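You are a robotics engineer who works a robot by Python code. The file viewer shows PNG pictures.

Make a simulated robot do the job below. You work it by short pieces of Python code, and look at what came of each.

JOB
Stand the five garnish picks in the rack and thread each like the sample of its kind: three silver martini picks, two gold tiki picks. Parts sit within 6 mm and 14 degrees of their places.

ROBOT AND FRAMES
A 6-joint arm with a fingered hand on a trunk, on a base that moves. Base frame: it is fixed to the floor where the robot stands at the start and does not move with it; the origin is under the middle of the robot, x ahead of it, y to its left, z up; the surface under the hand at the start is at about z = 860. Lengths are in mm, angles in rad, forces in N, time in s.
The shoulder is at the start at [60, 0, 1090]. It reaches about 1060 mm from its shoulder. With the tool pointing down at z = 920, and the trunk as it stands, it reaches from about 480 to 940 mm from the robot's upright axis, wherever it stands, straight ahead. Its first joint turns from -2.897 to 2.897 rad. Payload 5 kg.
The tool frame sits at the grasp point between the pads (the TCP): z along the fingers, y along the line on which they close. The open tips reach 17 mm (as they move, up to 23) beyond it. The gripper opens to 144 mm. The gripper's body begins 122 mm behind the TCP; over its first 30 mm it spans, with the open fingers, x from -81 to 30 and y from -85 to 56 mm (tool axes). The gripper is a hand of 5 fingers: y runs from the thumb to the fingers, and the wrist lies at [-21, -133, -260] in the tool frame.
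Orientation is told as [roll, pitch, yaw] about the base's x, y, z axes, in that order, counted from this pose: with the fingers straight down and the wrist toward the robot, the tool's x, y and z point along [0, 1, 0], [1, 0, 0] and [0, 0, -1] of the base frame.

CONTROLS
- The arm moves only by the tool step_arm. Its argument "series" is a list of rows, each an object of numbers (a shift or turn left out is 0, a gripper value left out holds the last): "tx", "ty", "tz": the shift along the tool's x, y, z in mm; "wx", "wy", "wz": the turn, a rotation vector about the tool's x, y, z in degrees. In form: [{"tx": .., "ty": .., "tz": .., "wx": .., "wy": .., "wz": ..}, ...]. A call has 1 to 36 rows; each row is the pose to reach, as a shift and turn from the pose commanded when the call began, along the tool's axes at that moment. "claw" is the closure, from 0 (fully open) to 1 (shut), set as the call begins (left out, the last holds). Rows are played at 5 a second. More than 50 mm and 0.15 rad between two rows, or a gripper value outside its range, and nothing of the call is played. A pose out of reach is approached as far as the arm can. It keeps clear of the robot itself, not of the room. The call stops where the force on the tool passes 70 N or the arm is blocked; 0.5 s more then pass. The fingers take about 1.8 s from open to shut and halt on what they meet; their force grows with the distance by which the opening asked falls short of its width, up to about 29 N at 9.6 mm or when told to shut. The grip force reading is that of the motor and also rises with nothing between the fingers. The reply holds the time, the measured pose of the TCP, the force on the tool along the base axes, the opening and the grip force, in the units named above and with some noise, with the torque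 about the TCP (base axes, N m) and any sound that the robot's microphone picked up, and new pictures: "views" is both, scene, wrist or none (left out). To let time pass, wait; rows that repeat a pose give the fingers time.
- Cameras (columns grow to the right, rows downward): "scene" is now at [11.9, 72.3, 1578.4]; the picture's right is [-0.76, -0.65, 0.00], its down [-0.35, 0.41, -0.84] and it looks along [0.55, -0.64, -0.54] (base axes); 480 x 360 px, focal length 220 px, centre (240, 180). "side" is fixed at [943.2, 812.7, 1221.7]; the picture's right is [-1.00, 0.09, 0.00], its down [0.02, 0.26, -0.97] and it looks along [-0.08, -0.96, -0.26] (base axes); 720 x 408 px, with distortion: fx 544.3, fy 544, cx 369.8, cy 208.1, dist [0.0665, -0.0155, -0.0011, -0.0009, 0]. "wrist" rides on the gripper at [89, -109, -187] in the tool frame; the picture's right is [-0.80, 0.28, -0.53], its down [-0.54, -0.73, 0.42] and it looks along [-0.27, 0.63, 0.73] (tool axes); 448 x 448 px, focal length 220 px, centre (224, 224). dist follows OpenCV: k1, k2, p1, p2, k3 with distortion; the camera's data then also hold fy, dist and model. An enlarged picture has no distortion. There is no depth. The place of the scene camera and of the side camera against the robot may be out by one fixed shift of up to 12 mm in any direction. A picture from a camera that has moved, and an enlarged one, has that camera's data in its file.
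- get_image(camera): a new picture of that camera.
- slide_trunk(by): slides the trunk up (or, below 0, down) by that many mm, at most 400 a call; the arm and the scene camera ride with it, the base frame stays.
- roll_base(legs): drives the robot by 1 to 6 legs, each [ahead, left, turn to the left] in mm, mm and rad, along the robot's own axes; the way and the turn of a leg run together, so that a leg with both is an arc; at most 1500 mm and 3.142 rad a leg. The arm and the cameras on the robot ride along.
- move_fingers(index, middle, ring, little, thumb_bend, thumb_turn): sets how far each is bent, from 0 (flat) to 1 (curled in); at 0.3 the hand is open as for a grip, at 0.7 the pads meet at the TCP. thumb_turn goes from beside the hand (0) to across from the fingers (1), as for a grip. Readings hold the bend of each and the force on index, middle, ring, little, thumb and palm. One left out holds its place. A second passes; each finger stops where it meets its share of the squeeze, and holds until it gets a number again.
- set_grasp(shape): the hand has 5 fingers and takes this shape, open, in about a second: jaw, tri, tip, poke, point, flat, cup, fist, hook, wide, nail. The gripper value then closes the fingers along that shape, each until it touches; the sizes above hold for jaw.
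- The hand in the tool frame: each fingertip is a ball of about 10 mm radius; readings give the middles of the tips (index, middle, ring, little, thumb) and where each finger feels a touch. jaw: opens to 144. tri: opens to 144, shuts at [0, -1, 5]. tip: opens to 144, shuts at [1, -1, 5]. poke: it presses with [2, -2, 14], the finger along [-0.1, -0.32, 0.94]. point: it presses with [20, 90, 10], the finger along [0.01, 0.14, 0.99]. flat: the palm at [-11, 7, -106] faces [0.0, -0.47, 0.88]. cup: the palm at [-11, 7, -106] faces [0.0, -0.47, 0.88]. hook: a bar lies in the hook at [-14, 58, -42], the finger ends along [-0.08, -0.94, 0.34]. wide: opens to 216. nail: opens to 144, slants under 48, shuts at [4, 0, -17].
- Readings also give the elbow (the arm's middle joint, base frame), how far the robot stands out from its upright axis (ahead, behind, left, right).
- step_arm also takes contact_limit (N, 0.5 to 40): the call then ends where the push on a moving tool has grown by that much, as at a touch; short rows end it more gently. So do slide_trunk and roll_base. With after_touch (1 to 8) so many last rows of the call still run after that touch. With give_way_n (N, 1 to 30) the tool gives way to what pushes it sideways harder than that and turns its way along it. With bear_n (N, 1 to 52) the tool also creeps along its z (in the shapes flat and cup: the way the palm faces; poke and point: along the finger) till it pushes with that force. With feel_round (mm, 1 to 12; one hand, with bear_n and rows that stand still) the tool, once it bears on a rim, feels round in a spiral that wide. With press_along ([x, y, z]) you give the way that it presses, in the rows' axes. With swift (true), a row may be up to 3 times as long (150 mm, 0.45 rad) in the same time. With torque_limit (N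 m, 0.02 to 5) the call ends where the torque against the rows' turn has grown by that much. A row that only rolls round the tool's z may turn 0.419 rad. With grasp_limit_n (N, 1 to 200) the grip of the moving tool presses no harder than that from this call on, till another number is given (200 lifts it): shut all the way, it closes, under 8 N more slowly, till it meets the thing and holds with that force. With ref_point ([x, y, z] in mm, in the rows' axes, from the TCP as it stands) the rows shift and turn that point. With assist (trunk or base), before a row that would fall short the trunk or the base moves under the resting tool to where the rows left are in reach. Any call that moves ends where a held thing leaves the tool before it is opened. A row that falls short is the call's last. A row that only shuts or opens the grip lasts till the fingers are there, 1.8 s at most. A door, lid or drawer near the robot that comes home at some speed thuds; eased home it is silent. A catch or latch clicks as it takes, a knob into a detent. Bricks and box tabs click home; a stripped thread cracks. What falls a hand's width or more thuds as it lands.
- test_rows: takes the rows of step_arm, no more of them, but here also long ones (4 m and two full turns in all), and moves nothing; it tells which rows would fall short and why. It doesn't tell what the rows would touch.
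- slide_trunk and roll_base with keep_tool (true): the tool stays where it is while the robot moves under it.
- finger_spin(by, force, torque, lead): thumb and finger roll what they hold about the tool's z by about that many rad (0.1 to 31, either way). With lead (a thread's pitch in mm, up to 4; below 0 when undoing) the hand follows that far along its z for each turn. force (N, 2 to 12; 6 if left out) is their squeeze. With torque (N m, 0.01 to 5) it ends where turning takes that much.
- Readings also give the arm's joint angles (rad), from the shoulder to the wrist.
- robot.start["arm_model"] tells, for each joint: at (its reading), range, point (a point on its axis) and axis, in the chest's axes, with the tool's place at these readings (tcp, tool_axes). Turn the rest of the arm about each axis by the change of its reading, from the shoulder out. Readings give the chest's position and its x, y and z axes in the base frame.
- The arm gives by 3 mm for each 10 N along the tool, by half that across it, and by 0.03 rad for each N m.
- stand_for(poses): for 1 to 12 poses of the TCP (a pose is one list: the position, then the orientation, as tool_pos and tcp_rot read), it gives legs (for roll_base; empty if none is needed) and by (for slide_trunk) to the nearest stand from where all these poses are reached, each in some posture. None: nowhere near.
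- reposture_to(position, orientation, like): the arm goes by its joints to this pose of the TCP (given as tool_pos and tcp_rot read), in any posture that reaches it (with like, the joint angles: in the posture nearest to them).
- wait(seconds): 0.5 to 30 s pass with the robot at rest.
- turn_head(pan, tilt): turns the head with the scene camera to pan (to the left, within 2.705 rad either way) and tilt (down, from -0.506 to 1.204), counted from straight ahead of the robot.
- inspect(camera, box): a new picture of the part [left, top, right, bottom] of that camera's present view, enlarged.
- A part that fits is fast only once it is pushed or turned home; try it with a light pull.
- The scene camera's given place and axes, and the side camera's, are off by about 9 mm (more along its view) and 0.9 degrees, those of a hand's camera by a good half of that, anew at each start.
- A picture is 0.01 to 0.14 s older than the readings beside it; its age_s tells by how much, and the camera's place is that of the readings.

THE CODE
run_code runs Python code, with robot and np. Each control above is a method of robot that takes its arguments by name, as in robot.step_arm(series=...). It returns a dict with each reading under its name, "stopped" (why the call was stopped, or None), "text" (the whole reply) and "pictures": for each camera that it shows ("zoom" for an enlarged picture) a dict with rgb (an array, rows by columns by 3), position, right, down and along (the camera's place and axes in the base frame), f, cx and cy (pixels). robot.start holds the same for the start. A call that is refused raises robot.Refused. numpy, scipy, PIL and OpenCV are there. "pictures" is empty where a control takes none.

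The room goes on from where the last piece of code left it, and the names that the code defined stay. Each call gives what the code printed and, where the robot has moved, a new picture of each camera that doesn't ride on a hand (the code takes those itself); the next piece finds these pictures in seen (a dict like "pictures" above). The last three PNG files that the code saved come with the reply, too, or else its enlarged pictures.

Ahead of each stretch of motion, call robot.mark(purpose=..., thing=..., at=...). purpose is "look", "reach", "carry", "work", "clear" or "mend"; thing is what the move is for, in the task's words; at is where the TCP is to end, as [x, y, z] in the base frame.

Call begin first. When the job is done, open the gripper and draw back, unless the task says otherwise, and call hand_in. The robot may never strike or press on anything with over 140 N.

Request:
begin()

```text
The code runs in /workdir/runs/start0.
t: 0.0
tool_pos: [443.4, -138.6, 1125.2]
tcp_rot: [0.001, 0.001, -0.003]
wrist_force: [-0.5, 0.1, 0.5]
ft_torque: [-0.03, -0.01, 0.0]
grip_width: 143.8
grip_force: 0.1
shape: jaw
bend: [0.3, 0.3, 0.3, 0.3, 0.3, 0.97]
finger forces: [0.0, 0.0, 0.0, 0.0, 0.0, 0.0]
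fingertips: [[9.7, 81.5, 4.7], [-16.4, 82.4, 5.7], [-38.9, 83.2, 0.6], [-61.0, 79.4, -26.5], [0.6, -83.4, 3.1]]
joint angles: [0.572, -0.431, 0.0, 2.197, 0.175, 1.007, -1.042]
elbow: [-31.5, 62.1, 1425.9]
trunk travel left (down, up): [-499.0, 91.0]
robot x, y, heading: [-1.8, -2.3, 0.005]
stands out: [551.0, 319.0, 319.0, 319.0]
chest position: [-0.4, 0.1, 1089.2]
chest axes: [[1.0, 0.0, -0.0001], [0.0, 1.0, -0.0002], [0.0001, 0.0002, 1.0]]
head pan, tilt: [-0.862, 0.567]
at 0 s; pictures: scene, side
```

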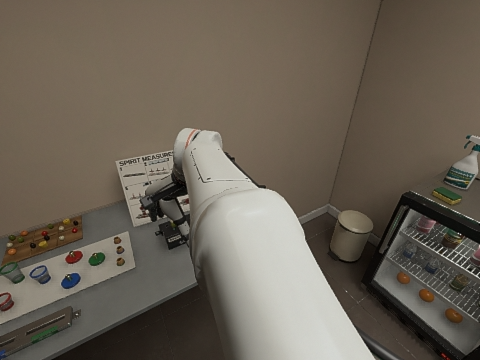

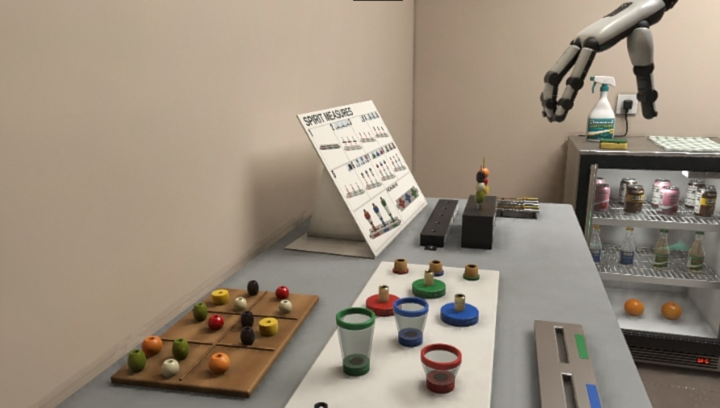

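```python
from PIL import Image
print(robot.start['text'] if 'text' in robot.start else '')
print(robot.start.keys())
print(robot.start['arm_model'])
a=robot.inspect(camera='side',box=[400,140,560,260])
b=robot.inspect(camera='side',box=[100,260,340,408])
c=robot.inspect(camera='side',box=[280,90,440,260])
print(a['text'])
```

```text
t: 0.0
tool_pos: [443.4, -138.6, 1125.2]
tcp_rot: [0.001, 0.001, -0.003]
wrist_force: [-0.5, 0.1, 0.5]
ft_torque: [-0.03, -0.01, 0.0]
grip_width: 143.8
grip_force: 0.1
shape: jaw
bend: [0.3, 0.3, 0.3, 0.3, 0.3, 0.97]
finger forces: [0.0, 0.0, 0.0, 0.0, 0.0, 0.0]
fingertips: [[9.7, 81.5, 4.7], [-16.4, 82.4, 5.7], [-38.9, 83.2, 0.6], [-61.0, 79.4, -26.5], [0.6, -83.4, 3.1]]
joint angles: [0.572, -0.431, 0.0, 2.197, 0.175, 1.007, -1.042]
elbow: [-31.5, 62.1, 1425.9]
trunk travel left (down, up): [-499.0, 91.0]
robot x, y, heading: [-1.8, -2.3, 0.005]
stands out: [551.0, 319.0, 319.0, 319.0]
chest position: [-0.4, 0.1, 1089.2]
chest axes: [[1.0, 0.0, -0.0001], [0.0, 1.0, -0.0002], [0.0001, 0.0002, 1.0]]
head pan, tilt: [-0.862, 0.567]
dict_keys(['stopped', 'text', 't', 'tool_pos', 'tcp_rot', 'wrist_force', 'ft_torque', 'grip_width', 'grip_force', 'shape', 'bend', 'finger forces', 'fingertips', 'joint angles', 'elbow', 'trunk travel left (down, up)', 'robot x, y, heading', 'stands out', 'chest position', 'chest axes', 'head pan, tilt', 'pictures', 'arm_model'])
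{'at': [0.57194, -0.43179, 0.0, 2.19702, 0.17383, 1.00653, -1.04214], 'range': [[-2.86234, 2.86234], [-1.46608, 2.05949], [0.0, 0.0], [0.03491, 2.56563], [-2.86234, 2.86234], [-2.86234, 2.86234], [-3.00197, 3.00197]], 'point': [[59.9, -0.2, -171.4], [59.9, -0.2, 0.3], [22.5, 23.8, 96.6], [-34.8, 60.6, 337.9], [79.9, -13.2, 350.9], [310.1, -161.3, 297.0], [352.2, -161.4, 241.1]], 'axis': [[0.0001, 0.0002, -1.0], [0.5412, 0.8409, 0.0002], [0.0, 0.0, 0.0], [0.5412, 0.8409, 0.0002], [0.825, -0.531, -0.1932], [0.8986, 0.4359, 0.0504], [0.6018, -0.0008, -0.7986]], 'slides': [False, False, False, False, False, False, False], 'tcp': [443.4, -140.2, 36.8], 'tool_axes': [[0.001, 1.0, -0.0002], [1.0, -0.001, 0.0], [0.0, -0.0002, -1.0]]}
3.43 times; it has an f, cx and cy of its own
at 0 s; pictures: 002_zoom.png, 003_zoom.png, 004_zoom.png
```

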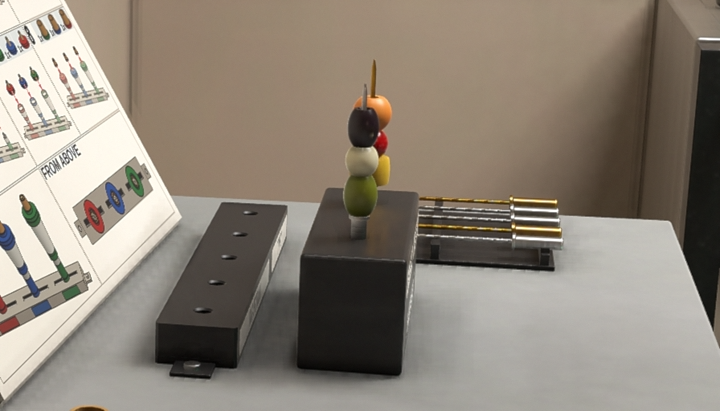

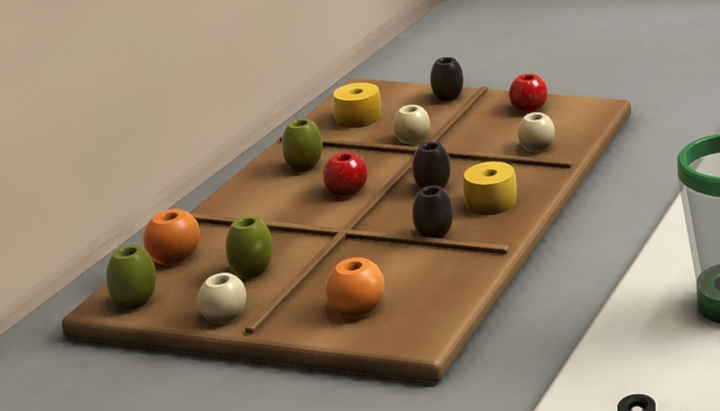

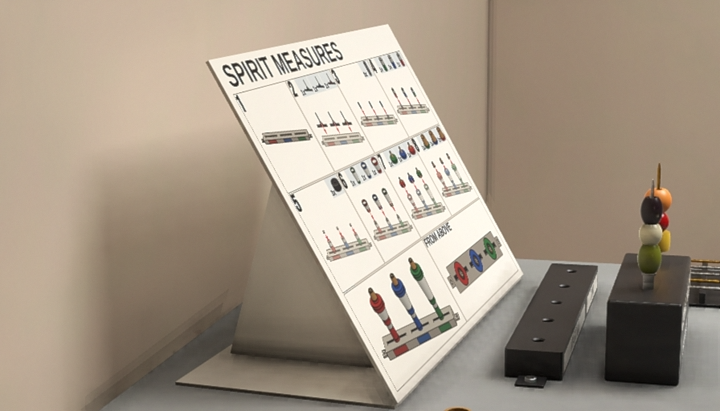

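```python
import cv2, json
def ray(pic,u,v):
    f=pic['f']; fy=pic.get('fy',f)
    if pic.get('dist') is not None and np.any(pic.get('dist')):
        K=np.array([[f,0,pic['cx']],[0,fy,pic['cy']],[0,0,1.]])
        x,y=cv2.undistortPoints(np.array([[[u,v]]],float),K,np.array(pic['dist'],float))[0,0]
    else:
        x=(u-pic['cx'])/f;y=(v-pic['cy'])/fy
    d=np.array(pic['right'])*x+np.array(pic['down'])*y+np.array(pic['along'])
    return np.array(pic['position'],float),d/np.linalg.norm(d)
def onz(pic,u,v,z):
    o,d=ray(pic,u,v); return o+d*(z-o[2])/d[2]
def proj(pic,P):
    q=np.array(P,float)-np.array(pic['position'])
    x=q@np.array(pic['right']);y=q@np.array(pic['down']);z=q@np.array(pic['along'])
    f=pic['f']; fy=pic.get('fy',f)
    x/=z;y/=z
    if pic.get('dist') is not None and np.any(pic.get('dist')):
        k1,k2,p1,p2,k3=pic['dist'];r2=x*x+y*y;s=1+k1*r2+k2*r2*r2+k3*r2**3
        x,y=x*s+2*p1*x*y+p2*(r2+2*x*x),y*s+p1*(r2+2*y*y)+2*p2*x*y
    return np.array([pic['cx']+f*x,pic['cy']+fy*y])
def tri(rays):
    A=np.zeros((3,3));b=np.zeros(3)
    for o,d in rays:
        M=np.eye(3)-np.outer(d,d);A+=M;b+=M@o
    P=np.linalg.solve(A,b)
    return P,[float(np.linalg.norm(np.cross(P-o,d))) for o,d in rays]
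np.set_printoptions(precision=1,suppress=True,linewidth=160)
za=a['pictures']['zoom'];zb=b['pictures']['zoom']
print({k:v for k,v in za.items() if k!='rgb'})
for n,(u,v,z) in dict(rackfront=(160,362,860),rackfront2=(238,368,860),blk1=(299,367,860),blk2=(401,375,860),cr=(553,270,860),edge=(668,220,860),edge2=(719,355,860),post=(178,220,860),post2=(0,403,860)).items():
    print(n,onz(za,u,v,z))
for n,(u,v,z) in dict(t1=(63,338,860),t2=(440,380,860),t3=(630,115,860),t4=(350,90,860)).items():
    print(n,onz(zb,u,v,z))
w=robot.get_image(camera='wrist')
Image.fromarray(w['pictures']['wrist']['rgb']).resize((896,896),Image.LANCZOS).save('w.png')
s=robot.inspect(camera='scene',box=[0,140,240,320])
Image.fromarray(s['pictures']['zoom']['rgb']).save('s.png')
print({k:v for k,v in w['pictures']['wrist'].items() if k!='rgb'})
```

```text
{'position': array([ 943.2,  812.7, 1221.7]), 'right': array([-1. ,  0.1,  0. ]), 'down': array([ 0. ,  0.3, -1. ]), 'along': array([-0.1, -1. , -0.3]), 'f': 1867.4, 'cx': -15.9, 'cy': 233.3, 'age_s': 0.049}
rackfront [ 749.3 -219.2  860. ]
rackfront2 [ 705.7 -204.6  860. ]
blk1 [ 669.7 -203.3  860. ]
blk2 [ 614.4 -184.4  860. ]
cr [ 444.5 -387.2  860. ]
edge [ 305.8 -511.4  860. ]
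edge2 [ 414.4 -202.9  860. ]
post [ 677.3 -543.7  860. ]
post2 [ 850.  -158.3  860. ]
t1 [1190.8  225.9  860. ]
t2 [1029.6  269.7  860. ]
t3 [954.5  25.7 860. ]
t4 [1116.6  -22.6  860. ]
{'position': array([ 333.6,  -51.4, 1312.8]), 'right': array([ 0.3, -0.8,  0.5]), 'down': array([-0.7, -0.5, -0.4]), 'along': array([ 0.6, -0.3, -0.7]), 'f': 220.3, 'cx': 224.0, 'cy': 224.0, 'age_s': 0.052}
at 0 s; pictures: w.png, s.png
```

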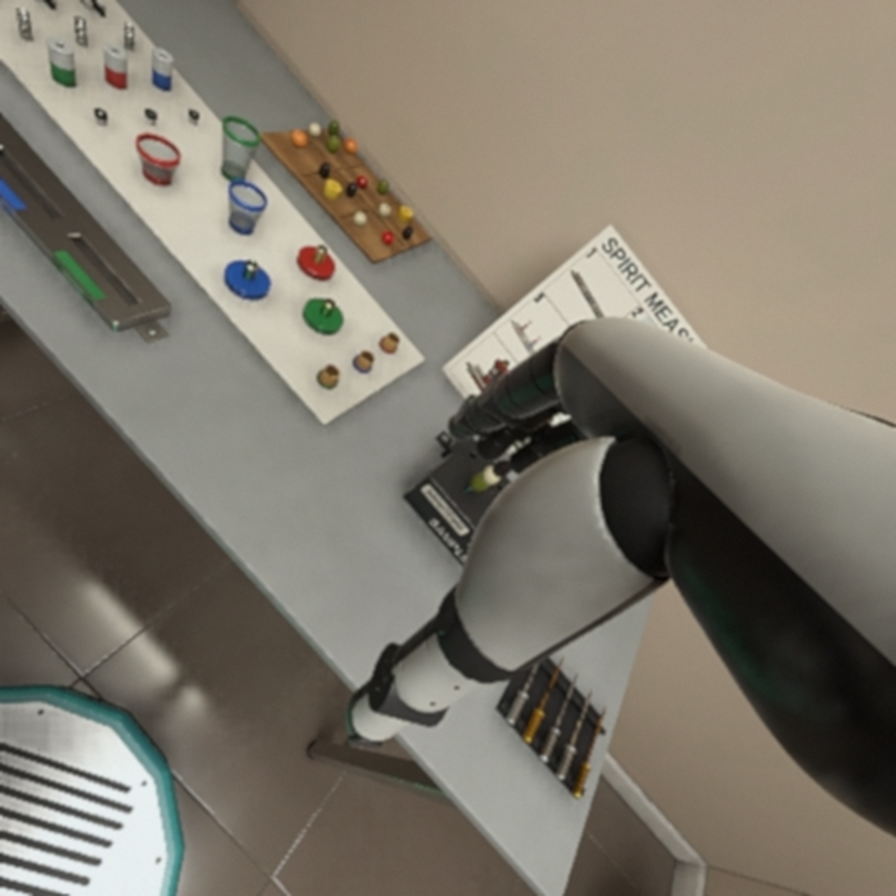

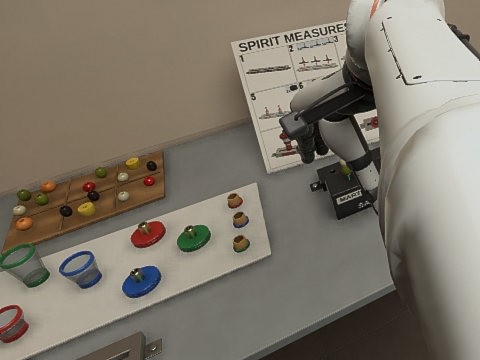

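```python
def zoom(cam,box,name=None):
    r=robot.inspect(camera=cam,box=[int(x) for x in box]); p=r['pictures']['zoom']
    if name: Image.fromarray(p['rgb']).save(name)
    return p
def zc(cam,u,v,name=None,k=6):
    W,H={'side':(720,408),'scene':(480,360),'wrist':(448,448)}[cam]
    w,h=W/k,H/k
    l=min(max(u-w/2,0),W-w);t=min(max(v-h/2,0),H-h)
    return zoom(cam,[round(l),round(t),round(l+w),round(t+h)],name)
def big(p,name,s=2):
    im=Image.fromarray(p['rgb']);im.resize((int(im.width*s),int(im.height*s)),Image.BICUBIC).save(name)
w0=w['pictures']['wrist']
s1=zc('side',495,190);big(s1,'a.png')
s2=zc('side',460,222);big(s2,'b.png')
w1=zc('wrist',276,362,k=5);big(w1,'c.png')
```

```text
at 0 s; pictures: a.png, b.png, c.png
```

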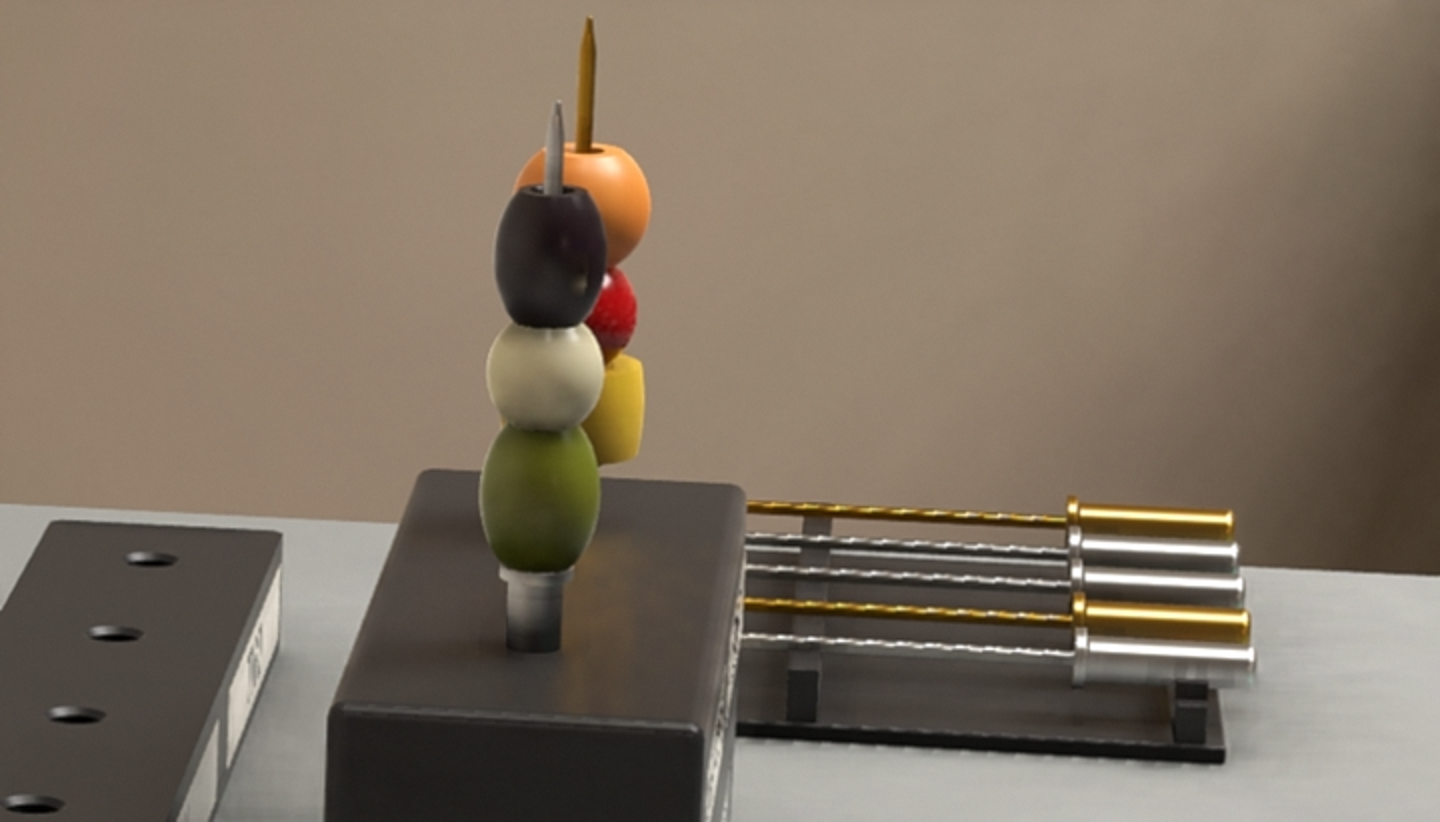

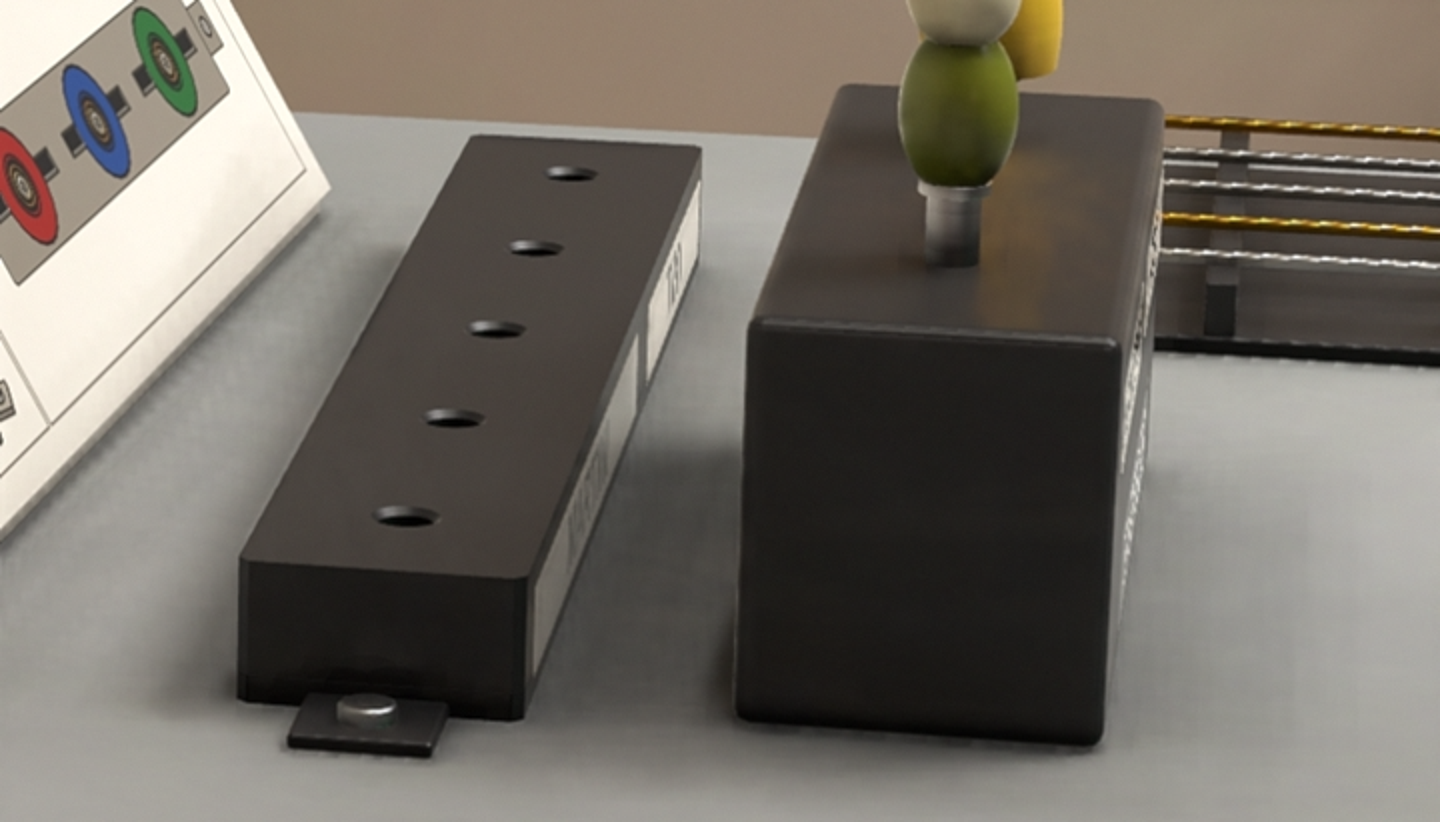

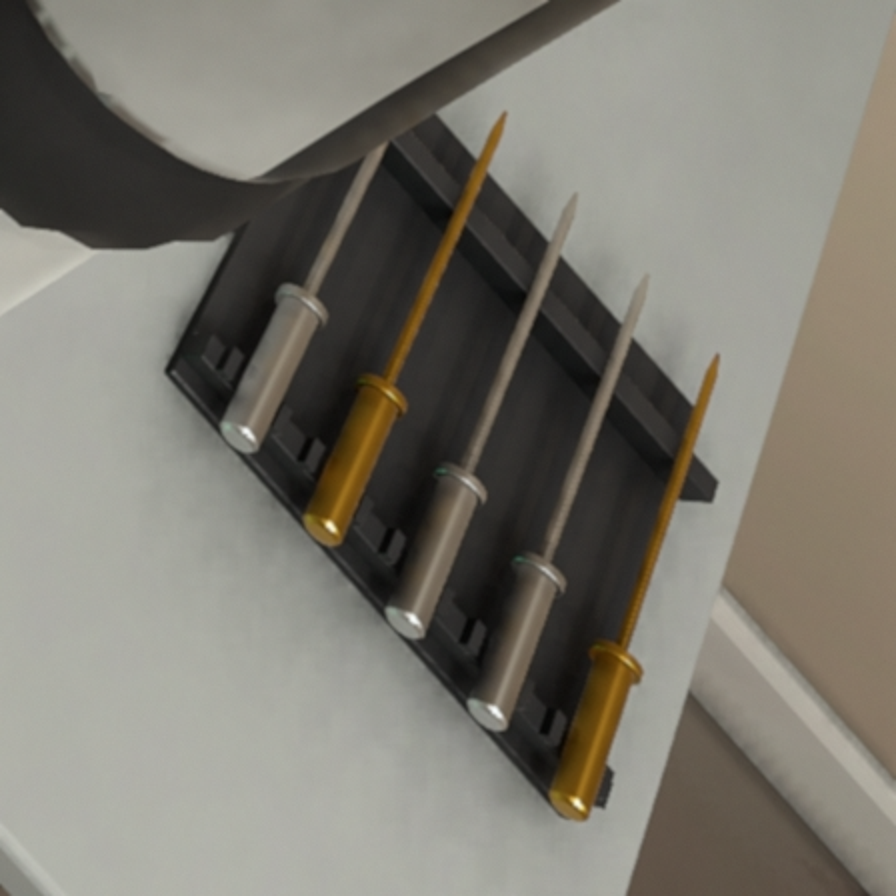

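```python
E=[]
for (su,sv),(wu,wv) in zip([(1254,665),(1249,625),(1244,590),(1238,555),(1234,523)],[(240,436),(325,529),(406,620),(489,713),(570,805)]):
    P,e=tri([ray(s1,su/2,sv/2),ray(w1,wu/2,wv/2)]);print(P,np.round(e,1));E.append(P)
print(np.linalg.norm(np.diff(E,axis=0),axis=1))
C=[]
for (su,sv),(wu,wv) in zip([(1080,655),(1078,616),(1077,582),(1075,548),(1073,516)],[(302,303),(383,393),(462,483),(540,573),(617,661)]):
    P,e=tri([ray(s1,su/2,sv/2),ray(w1,wu/2,wv/2)]);print(P,np.round(e,1));C.append(P)
print(np.linalg.norm(np.array(C)-E,axis=1))
P,e=tri([ray(s1,1224/2,757/2),ray(w1,168/2,372/2)]);print('corner',P,e)
zt=np.mean(E,0)[2]
for u,v in [(504,112),(577,192),(648,273),(717,353)]: print('tip',onz(w1,u/2,v/2,zt))
w2=zc('wrist',175,100,k=4);big(w2,'a.png')
sc1=zc('scene',42,237,k=5);big(sc1,'b.png',3)
w3=zc('wrist',235,245,k=5);big(w3,'c.png')
```

```text
[ 436.4 -392.4  877.2] [0.6 0.6]
[ 427.1 -418.4  878.1] [0.6 0.6]
[ 418.  -443.9  878.3] [0.7 0.7]
[ 408.8 -470.3  878.6] [0.9 0.9]
[ 399.4 -496.1  878.6] [0.9 0.9]
[27.6 27.1 27.9 27.5]
[ 467.2 -403.5  876.8] [0.7 0.7]
[ 457.9 -429.8  877.4] [0.8 0.8]
[ 448.4 -456.1  877.4] [0.8 0.8]
[ 439.  -482.3  877.5] [1. 1.]
[ 429.7 -508.3  877.5] [1.2 1.2]
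[32.8 32.8 32.7 32.5 32.6]
corner [ 445.2 -382.1  861.6] [0.5571518971928021, 0.5571518971928894]
tip [ 529.7 -454.1  878.2]
tip [ 520.9 -480.8  878.2]
tip [ 511.6 -507.   878.2]
tip [ 502.2 -532.7  878.2]
at 0 s; pictures: a.png, b.png, c.png
```

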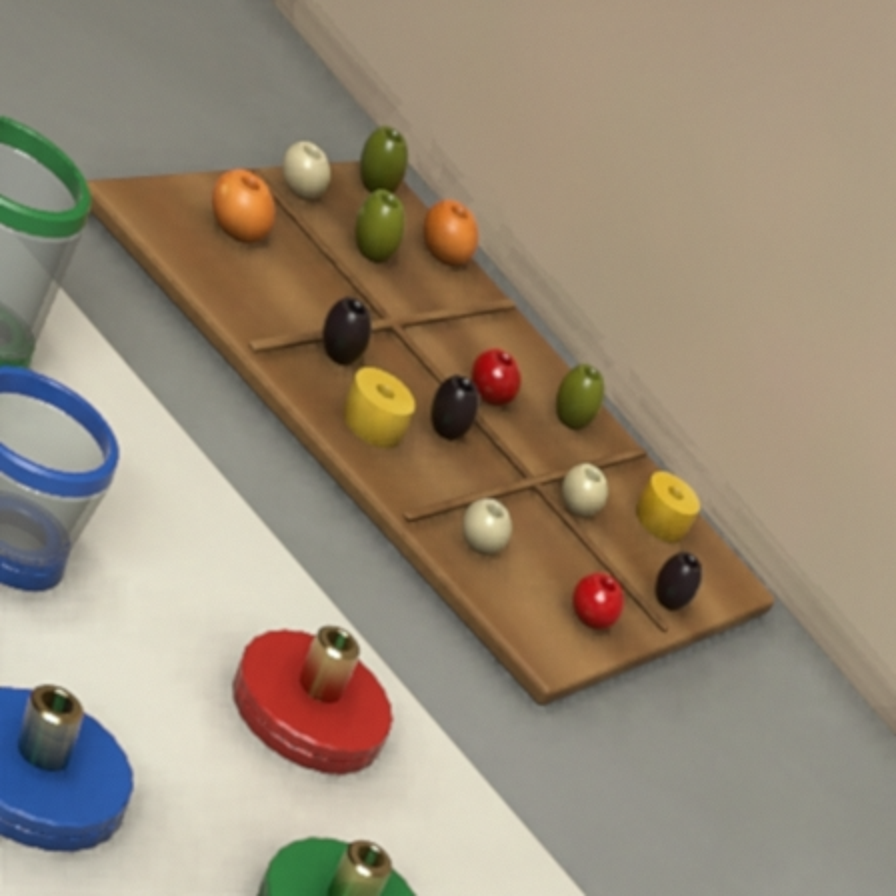

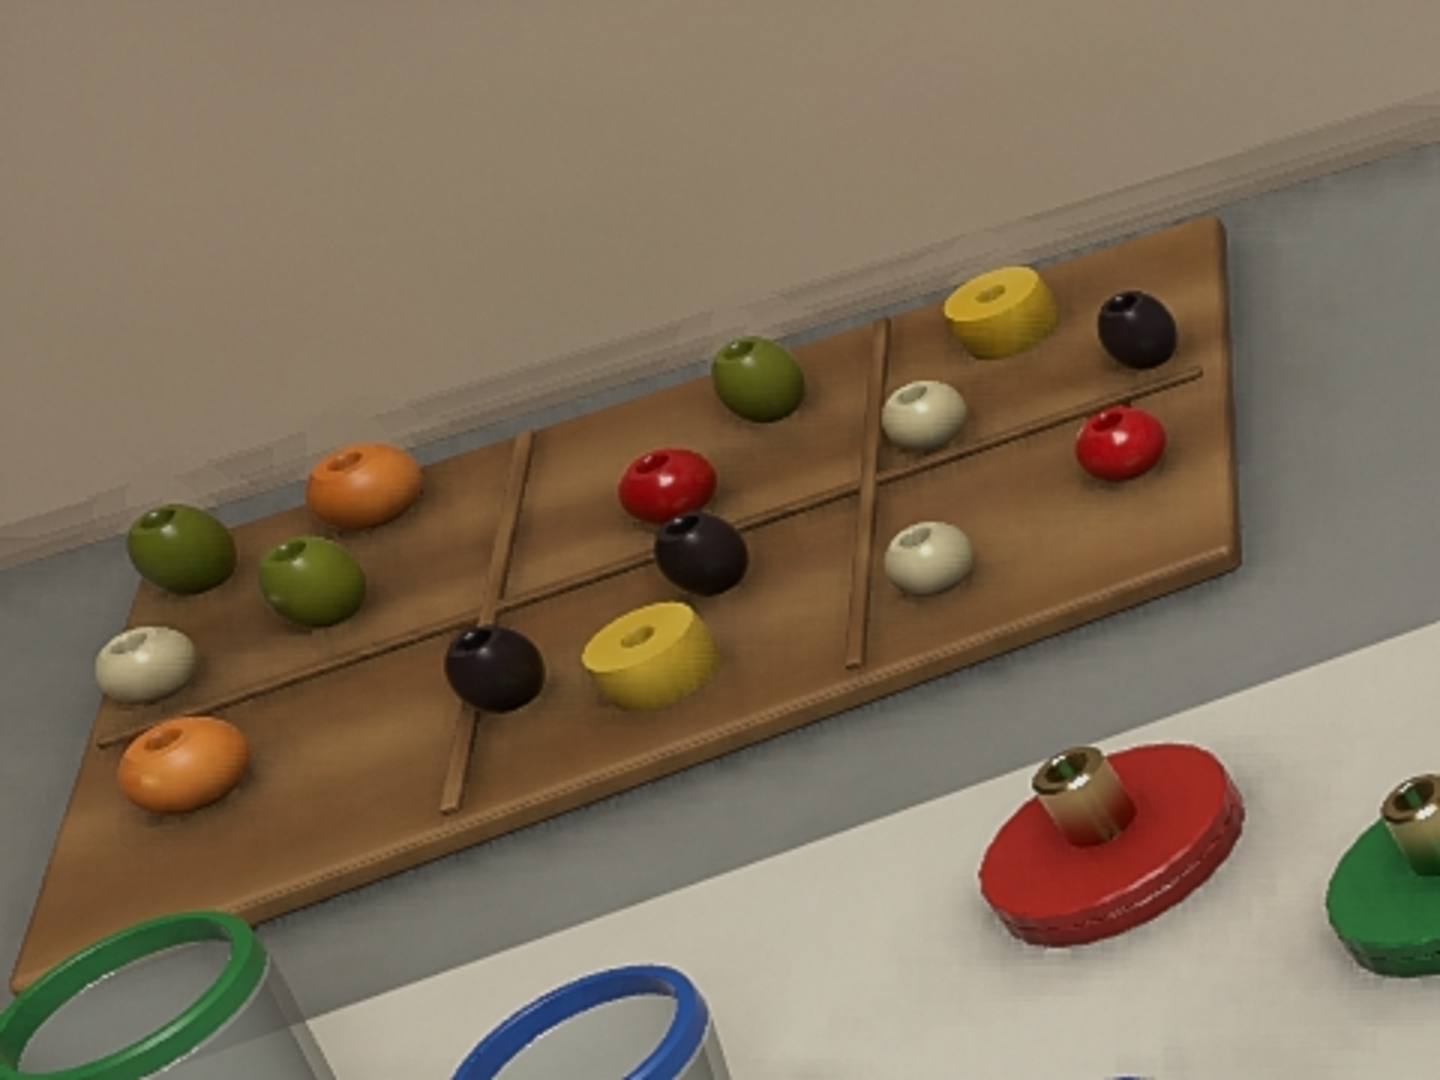

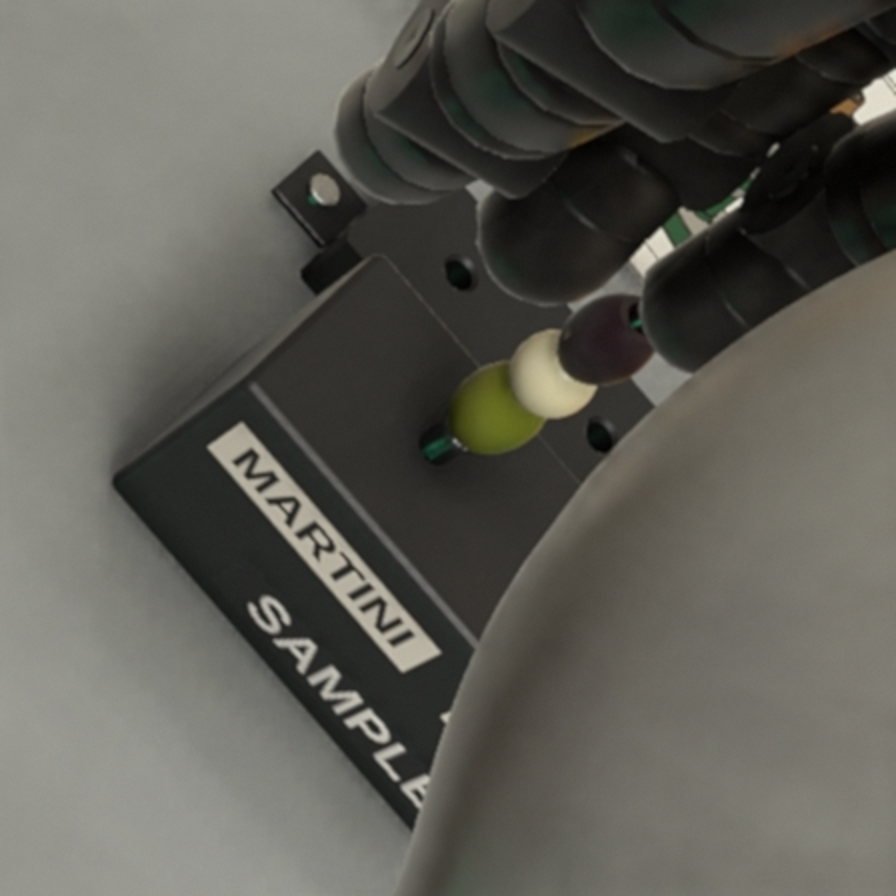

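```python
np.set_printoptions(precision=2,suppress=True,linewidth=160)
r=robot.get_image(camera='wrist');print(r['text']);print(r.keys())
ps=[robot.get_image(camera='wrist')['pictures']['wrist'] for i in range(4)]
for p in ps: print(repr(p['position'].tolist()),p['along'].tolist())
t1=zc('side',175,350);big(t1,'a.png')
t2=zc('side',245,310);big(t2,'b.png')
```

```text
taken
dict_keys(['stopped', 'text', 'taken', 'pictures'])
[333.6, -51.4, 1312.8] [0.6262, -0.2683, -0.732]
[333.6, -51.4, 1312.8] [0.6262, -0.2683, -0.732]
[333.6, -51.4, 1312.8] [0.6262, -0.2683, -0.732]
[333.6, -51.4, 1312.8] [0.6262, -0.2683, -0.732]
at 0 s; pictures: a.png, b.png
```

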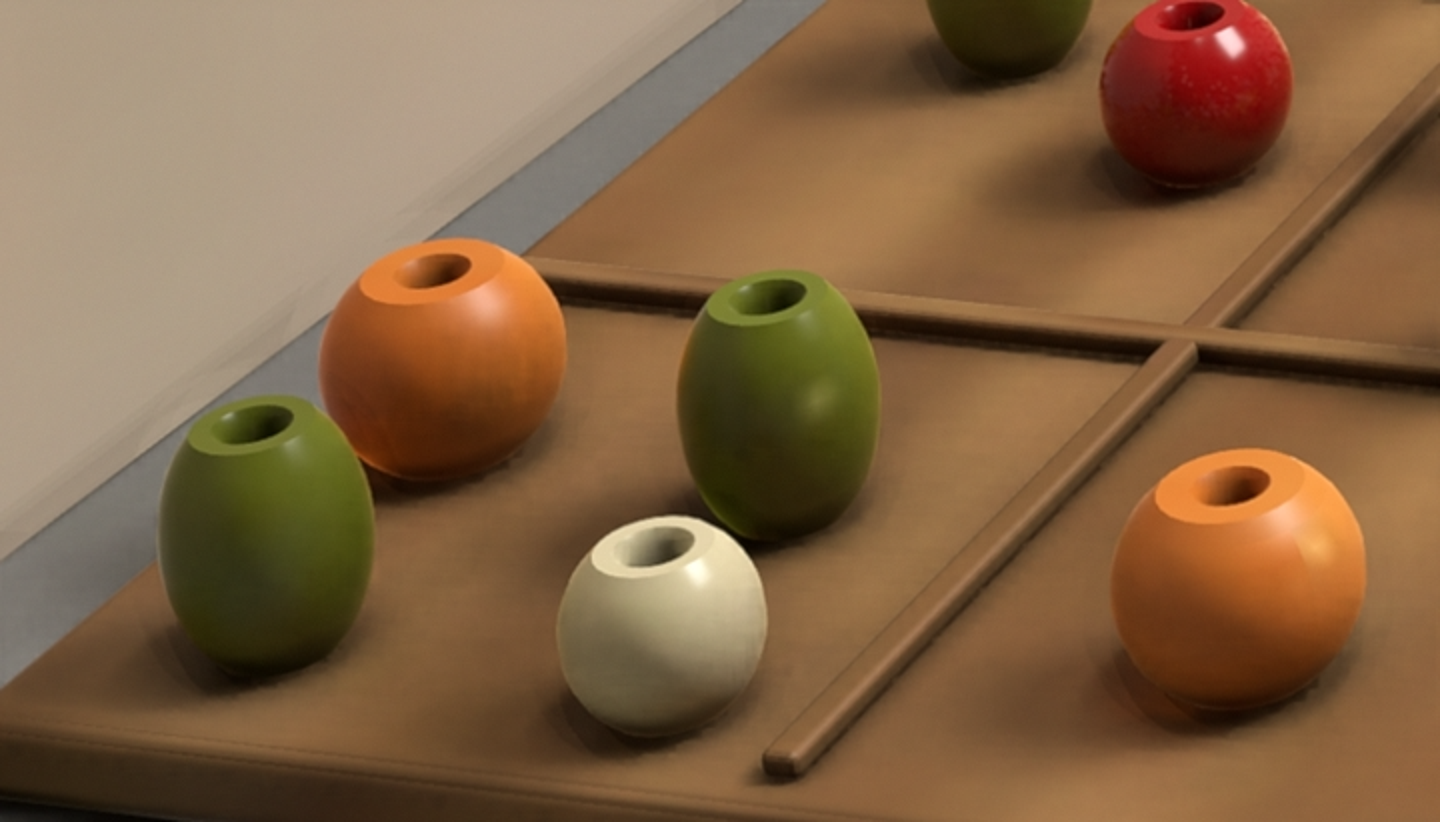

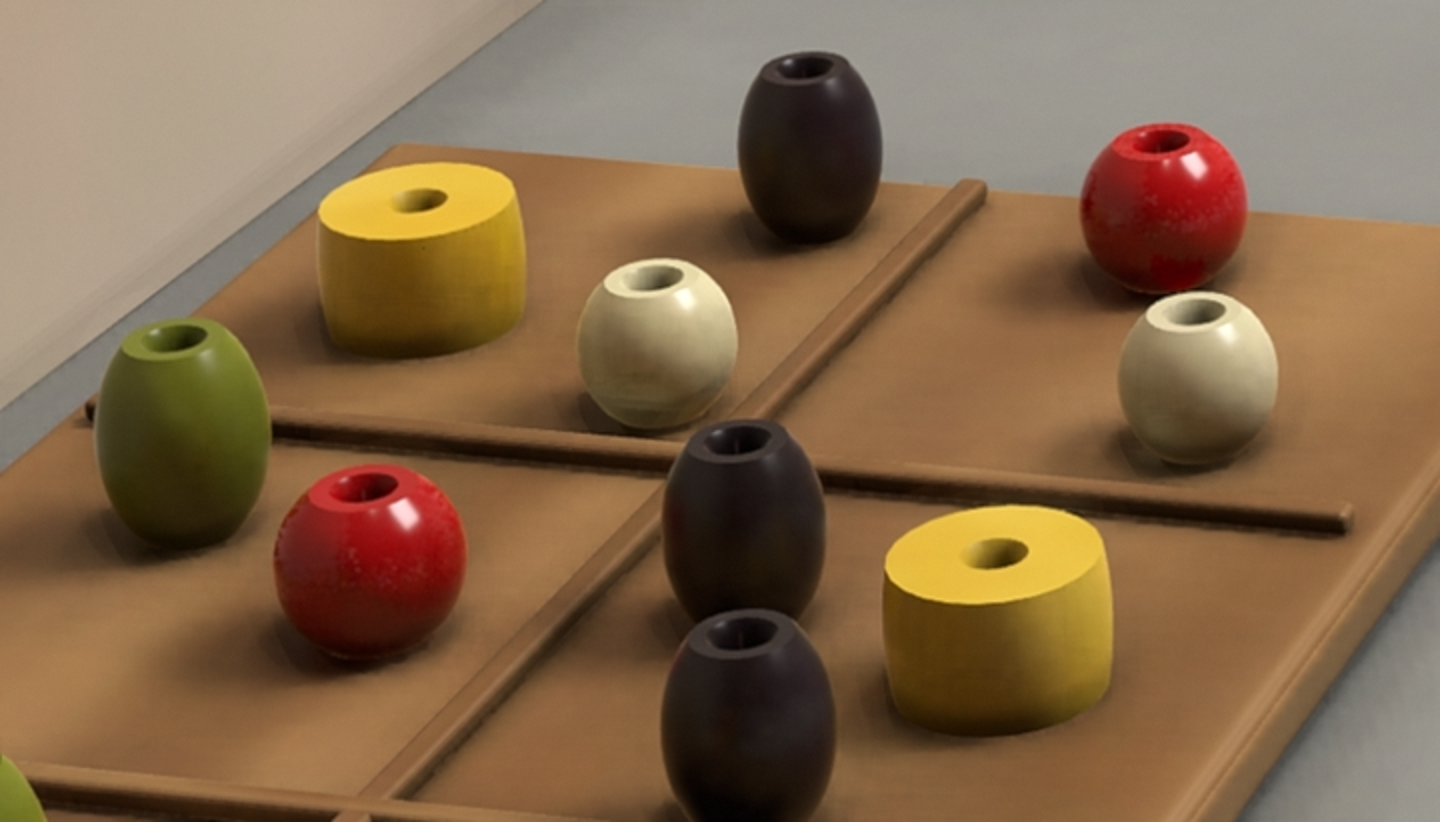

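```python
from scipy.spatial.transform import Rotation as Ro
from scipy.optimize import least_squares
OBS=[]
def meta(p): return {k:v for k,v in p.items() if k!='rgb'}
def ob(cam,p,name,u,v,s=1,sig=1.0): OBS.append(dict(cam=cam,p=meta(p),n=name,u=(u+.5)/s,v=(v+.5)/s,sig=sig))
for n,uv in dict(G1=(254,425),O1=(434,271),G2=(767,297),W1=(654,547),O2=(1232,486),R1=(1191,17)).items(): ob('side',t1,n,*uv,2)
for n,uv in dict(R1=(364,488),G3=(175,339),Y1=(420,201),W2=(653,277),B1=(805,67),R2=(1161,140),W3=(1194,312),B2=(738,439),B3=(742,632),Y2=(995,553)).items(): ob('side',t2,n,*uv,2)
for n,uv in dict(G1=(393,134),O1=(457,209),G2=(387,198),W1=(311,151),O2=(248,181),R1=(505,357),G3=(593,372),Y1=(676,492),W2=(594,473),B1=(691,560),R2=(606,583),W3=(494,509),B2=(463,384),B3=(353,304),Y2=(385,391)).items(): ob('wrist',w2,n,*uv,2)
for n,uv in dict(G1=(159,516),O1=(346,459),G2=(289,549),W1=(126,643),O2=(164,737),R1=(652,461),G3=(738,349),Y1=(990,294),W2=(911,394),B1=(1122,302),R2=(1108,418),W3=(915,536),B2=(682,525),B3=(473,638),Y2=(637,638)).items(): ob('scene',sc1,n,*uv,3)
for n,uv in dict(H1=(407,517),H2=(454,418),H3=(497,329),H4=(536,248),H5=(571,174),bolt=(367,706)).items(): ob('side',s2,n,*uv,2)
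for n,uv in dict(H1=(460,272),H2=(600,434),bolt=(324,189)).items(): ob('wrist',w3,n,*uv,2)
for i,((su,sv),(wu,wv)) in enumerate(zip([(1080,655),(1078,616),(1077,582),(1075,548),(1073,516)],[(302,303),(383,393),(462,483),(540,573),(617,661)])):
    ob('side',s1,'C%d'%(i+1),su,sv,2,2);ob('wrist',w1,'C%d'%(i+1),wu,wv,2,2)
ob('side',s1,'crc',1224,757,2,2);ob('wrist',w1,'crc',168,372,2,2)
CAL={c:np.zeros(6) for c in ['side','scene','wrist']}
def cor(cam,p,cal=None):
    d=(cal or CAL)[cam]
    R=np.array([p['right'],p['down'],p['along']],float).T
    U,_,Vt=np.linalg.svd(R);R=U@Vt
    q=dict(p);q['position']=np.array(p['position'])+R@d[:3]
    R2=R@Ro.from_rotvec(d[3:6]).as_matrix()
    q['right'],q['down'],q['along']=R2.T
    return q
PT={}
GN=['G1','G2','G3','W1','W2','W3','B1','B2','B3','Y1','Y2','R1','R2','O1','O2']
def BA(extra=None,verbose=True):
    names=sorted({o['n'] for o in OBS if sum(1 for x in OBS if x['n']==o['n'])>=2 and len({tuple(np.round(x['p']['position'],0)) for x in OBS if x['n']==o['n']})>=2})
    obs=[o for o in OBS if o['n'] in names]
    P0=[tri([ray(cor(o['cam'],o['p']),o['u'],o['v']) for o in obs if o['n']==n])[0] for n in names]
    cams=list(CAL)
    def un(x): return {c:x[6*i:6*i+6] for i,c in enumerate(cams)},dict(zip(names,x[6*len(cams):].reshape(-1,3)))
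    def f(x):
        cal,P=un(x);r=[]
        for o in obs: r+=list((proj(cor(o['cam'],o['p'],cal),P[o['n']])-[o['u'],o['v']])/o['sig'])
        for c in cams:
            st,sr=(3,.005) if c=='wrist' else (8,.009)
            r+=list(cal[c][:3]/st)+list(cal[c][3:]/sr)
        for k in 'GWBYRO':
            zs=[P[n][2] for n in GN if n[0]==k and n in P]
            r+=[(z-np.mean(zs))/.2 for z in zs]
        zs=[P[n][2] for n in P if n[0]=='C'];r+=[(z-np.mean(zs))/.2 for z in zs]
        zs=[P[n][2] for n in P if n[0]=='H'];r+=[(z-np.mean(zs))/.1 for z in zs]
        if extra: r+=list(extra(cal,P))
        return np.array(r)
    x0=np.r_[np.concatenate([CAL[c] for c in cams]),np.ravel(P0)]
    s=least_squares(f,x0,x_scale=np.r_[np.tile([1,1,1,.002,.002,.002],len(cams)),np.ones(3*len(names))],loss='soft_l1',f_scale=2)
    cal,P=un(s.x);CAL.update(cal);PT.update(P)
    r=f(s.x)[:2*len(obs)].reshape(-1,2)
    if verbose:
        for c in cams: print(c,cal[c][:3],np.degrees(cal[c][3:]))
        print('rms',np.sqrt((r**2).mean()),[(o['cam'],o['n'],np.round(e,1).tolist()) for o,e in zip(obs,r) if np.abs(e).max()>2.5])
    return s
s=BA()
ang=np.radians(-19.6);N=np.array([np.cos(ang),np.sin(ang),0]);T=np.array([-np.sin(ang),np.cos(ang),0]);UP=np.array([0,0,1.])
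def nt(P): return np.array([P@N,P@T,P[2]])
def W(n,t,z): return N*n+T*t+UP*z
for n,P in PT.items(): print(n,P,nt(P))
for i,uv in enumerate([(407,517),(454,418),(497,329),(536,248),(571,174)]): print(nt(onz(cor('side',s2),uv[0]/2,uv[1]/2,PT['H1'][2])))
```

```text
side [ 2.97  3.01 -0.41] [ 0.09 -0.18  0.57]
scene [ 1.51  7.48 -0.73] [-0.24 -0.09  0.68]
wrist [ 1.32 -0.89 -0.1 ] [-0.05 -0.18  0.07]
rms 0.32778131123395393 []
B1 [1058.52    1.7   886.58] [996.61 356.68 886.58]
B2 [1052.89  112.3   886.59] [954.21 458.99 886.59]
B3 [1046.35  160.13  886.67] [932.01 501.86 886.67]
C1 [ 467.91 -405.77  872.21] [ 576.92 -225.3   872.21]
C2 [ 458.46 -432.81  872.23] [ 577.08 -253.94  872.23]
C3 [ 448.89 -459.29  872.23] [ 576.95 -282.1   872.23]
C4 [ 439.37 -485.87  872.23] [ 576.9  -310.33  872.23]
C5 [ 430.03 -512.12  872.23] [ 576.91 -338.19  872.23]
G1 [1168.6   206.04  888.36] [1031.77  586.11  888.36]
G2 [1124.01  185.16  888.43] [996.77 551.49 888.43]
G3 [1122.04   81.85  888.41] [1029.57  453.5   888.41]
H1 [ 719.27 -246.83  879.45] [760.39   8.75 879.45]
H2 [ 699.19 -303.61  879.46] [760.53 -51.47 879.46]
O1 [1162.6   168.04  884.38] [1038.87  548.3   884.38]
O2 [1071.26  220.9   884.31] [935.08 567.46 884.31]
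R1 [1095.27  111.49  882.34] [994.41 472.44 882.34]
R2 [1011.47   21.38  882.42] [945.69 359.44 882.42]
W1 [1126.71  221.57  881.34] [987.1  586.68 881.34]
W2 [1070.97   54.55  881.39] [990.61 410.65 881.39]
W3 [1004.14   71.77  881.34] [921.88 404.46 881.34]
Y1 [1104.15   25.41  880.29] [1031.65  394.32  880.29]
Y2 [1022.49  131.51  880.3 ] [919.13 466.89 880.3 ]
bolt [ 733.6  -207.38  859.32] [760.66  50.72 859.32]
crc [ 445.83 -384.79  856.21] [ 549.07 -212.94  856.21]
[760.48   8.71 879.45]
[760.75 -52.2  879.45]
[ 760.87 -112.49  879.45]
[ 761.02 -172.56  879.45]
[ 761.3  -232.37  879.45]
at 0 s; pictures: none, as the robot has not moved
```

```python
def R_(cam,p,u,v,s=2): return ray(cor(cam,p),(u+.5)/s,(v+.5)/s)
def onplane(r,nrm,val): o,d=r; return o+d*(val-o@nrm)/(d@nrm)
for n,a_,b_ in [('mbase',(s1,533,648),(w3,436,447)),('tnr',(s2,1120,345),(w3,252,385)),('tnl',(s2,750,322),(w3,383,256)),('bnr',(s2,1101,742),(w3,114,482))]:
    P,e=tri([R_('side',*a_),R_('wrist',*b_)]);print(n,nt(P),e)
    if n=='mbase': mb=nt(P)
print('far',nt(onplane(R_('side',s2,1163,103),UP,mb[2])),nt(onplane(R_('side',s2,840,88),UP,mb[2])))
print('mtip',nt(onplane(R_('side',s1,559,101),T,mb[1])),'collar top',nt(onplane(R_('side',s1,537,568),T,mb[1])))
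for v in (428,325,190): print(nt(onplane(R_('side',s1,545,v),T,mb[1])))
print('ttip',nt(onplane(R_('side',s1,589,16),N,mb[0])))
zc_=c['pictures']['zoom']
for uv in [(395,408),(523,275),(178,384)]: print('poster foot',nt(onplane(R_('side',zc_,*uv,1),UP,857)))
P,e=tri([R_('side',zc_,210,62,1),R_('wrist',w0,612,226)]);print('poster top',nt(P),e)
P,e=tri([R_('side',zc_,395,406,1),R_('wrist',w0,444,372)]);print('poster bot',nt(P),e)
for uv in [(0,303),(300,652),(520,870),(640,610)]: print('edge',nt(onplane(R_('wrist',w0,*uv),UP,856)))
print('leg',nt(onplane(R_('wrist',w0,313,750),UP,0)))
print('rack',[nt(onplane(R_('side',s2,*uv),UP,879.45)) for uv in [(242,558),(530,577),(702,147),(470,136)]], nt(onplane(R_('side',s2,523,719),T,38)))
sf=robot.start['pictures']['side']
print('wall',nt(onplane(R_('side',sf,60,404,1),UP,856)),nt(onplane(R_('side',sf,250,255,1),UP,856)))
for n,a_,b_ in [('gcup',(sf,356,317,1),(w0,240,132)),('bcup',(sf,411,306,1),(w0,247,194)),('rcup',(sf,441,354,1),(w0,158,150)),('cork',(sf,401,262,1),(w0,392,337)),('red',(sf,384,287,1),(w0,322,249))]:
    P,e=tri([R_('side',*a_),R_('wrist',*b_)]);print(n,nt(P),e)
AM=robot.start['arm_model']
for k in ['chest position','chest axes','tool_pos','tcp_rot','joint angles']: print(k,robot.start[k])
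```

```text
mbase [671.57 -10.5  924.9 ] [0.07206829737039504, 0.07206829737012074]
tnr [642.39  30.48 923.85] [0.5147434278341109, 0.5147434278342926]
tnl [701.23  30.52 923.46] [0.40154929367941405, 0.4015492936795268]
bnr [642.46  31.56 856.25] [0.7986242368330514, 0.7986242368328417]
far [ 640.95 -131.87  924.9 ] [ 699.98 -131.09  924.9 ]
mtip [ 671.13  -10.5  1018.42] collar top [671.43 -10.5  938.79]
[671.11 -10.5  962.99]
[671.84 -10.5  980.58]
[ 672.78  -10.5  1003.41]
ttip [ 671.57 -105.02 1016.63]
poster foot [853.74 139.1  857.  ]
poster foot [ 819.42 -290.47  857.  ]
poster foot [1042.97  124.6   857.  ]
poster top [1004.4   118.75 1121.67] [0.1937739126929962, 0.19377391269278818]
poster bot [856.73 127.57 854.33] [0.09044319287891087, 0.0904431928787698]
edge [452.69 414.53 856.  ]
edge [442.05  -7.87 856.  ]
edge [ 456.26 -316.9   856.  ]
edge [ 838.97 -358.86  856.  ]
leg [ 519.57 -334.76    0.  ]
rack [array([784.07,  37.92, 879.45]), array([735.69,  37.53, 879.45]), array([ 737.23, -260.33,  879.45]), array([ 785.66, -259.42,  879.45])] [736.18  38.   854.59]
wall [1078.57  652.48  856.  ] [1094.68  172.22  856.  ]
gcup [778.33 520.75 927.7 ] [0.922393277889111, 0.9223932778890483]
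bcup [728.2  441.67 911.97] [0.46302163847882527, 0.46302163847885675]
rcup [677.56 529.63 899.25] [0.1525194635129727, 0.15251946351321552]
cork [789.26 206.59 881.09] [1.2111510464242745, 1.2111510464241841]
red [784.15 354.77 896.  ] [0.01888092979546424, 0.018880929795419072]
chest position [-0.4, 0.1, 1089.2]
chest axes [[1.0, 0.0, -0.0001], [0.0, 1.0, -0.0002], [0.0001, 0.0002, 1.0]]
tool_pos [443.4, -138.6, 1125.2]
tcp_rot [0.001, 0.001, -0.003]
joint angles [0.572, -0.431, 0.0, 2.197, 0.175, 1.007, -1.042]
at 0 s; pictures: none, as the robot has not moved
```

```python
robot.mark(purpose='reach',thing='silver martini pick',at=W(595,-225,872).tolist())
r=robot.set_grasp(shape='tip');print(r['text'])
h1=zc('side',610,68,k=3);big(h1,'a.png')
w=robot.get_image(camera='wrist')['pictures']['wrist'];big(w,'b.png')
```

```text
t: 0.9
tool_pos: [443.3, -138.7, 1125.5]
tcp_rot: [-0.001, 0.001, -0.003]
wrist_force: [0.1, -0.3, 0.7]
ft_torque: [0.01, -0.02, -0.02]
grip_width: 140.0
grip_force: 0.1
shape: tip
bend: [0.32, 0.9, 0.94, 0.93, 0.31, 0.97]
finger forces: [0.0, 0.1, 0.0, 0.0, 0.0, 0.0]
fingertips: [[0.4, 75.5, 5.2], [-13.4, -4.7, -60.5], [-35.3, -9.9, -75.1], [-52.1, -13.3, -80.3], [0.6, -83.4, 3.1]]
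joint angles: [0.572, -0.433, 0.0, 2.197, 0.173, 1.005, -1.04]
elbow: [-33.7, 61.4, 1427.2]
trunk travel left (down, up): [-499.0, 91.0]
robot x, y, heading: [-1.8, -2.3, 0.005]
stands out: [533.0, 319.0, 319.0, 319.0]
chest position: [-0.4, 0.1, 1089.2]
chest axes: [[1.0, 0.0, -0.0001], [0.0, 1.0, -0.0002], [0.0001, 0.0002, 1.0]]
head pan, tilt: [-0.862, 0.567]
at 1 s; pictures: scene, side, a.png, b.png
```

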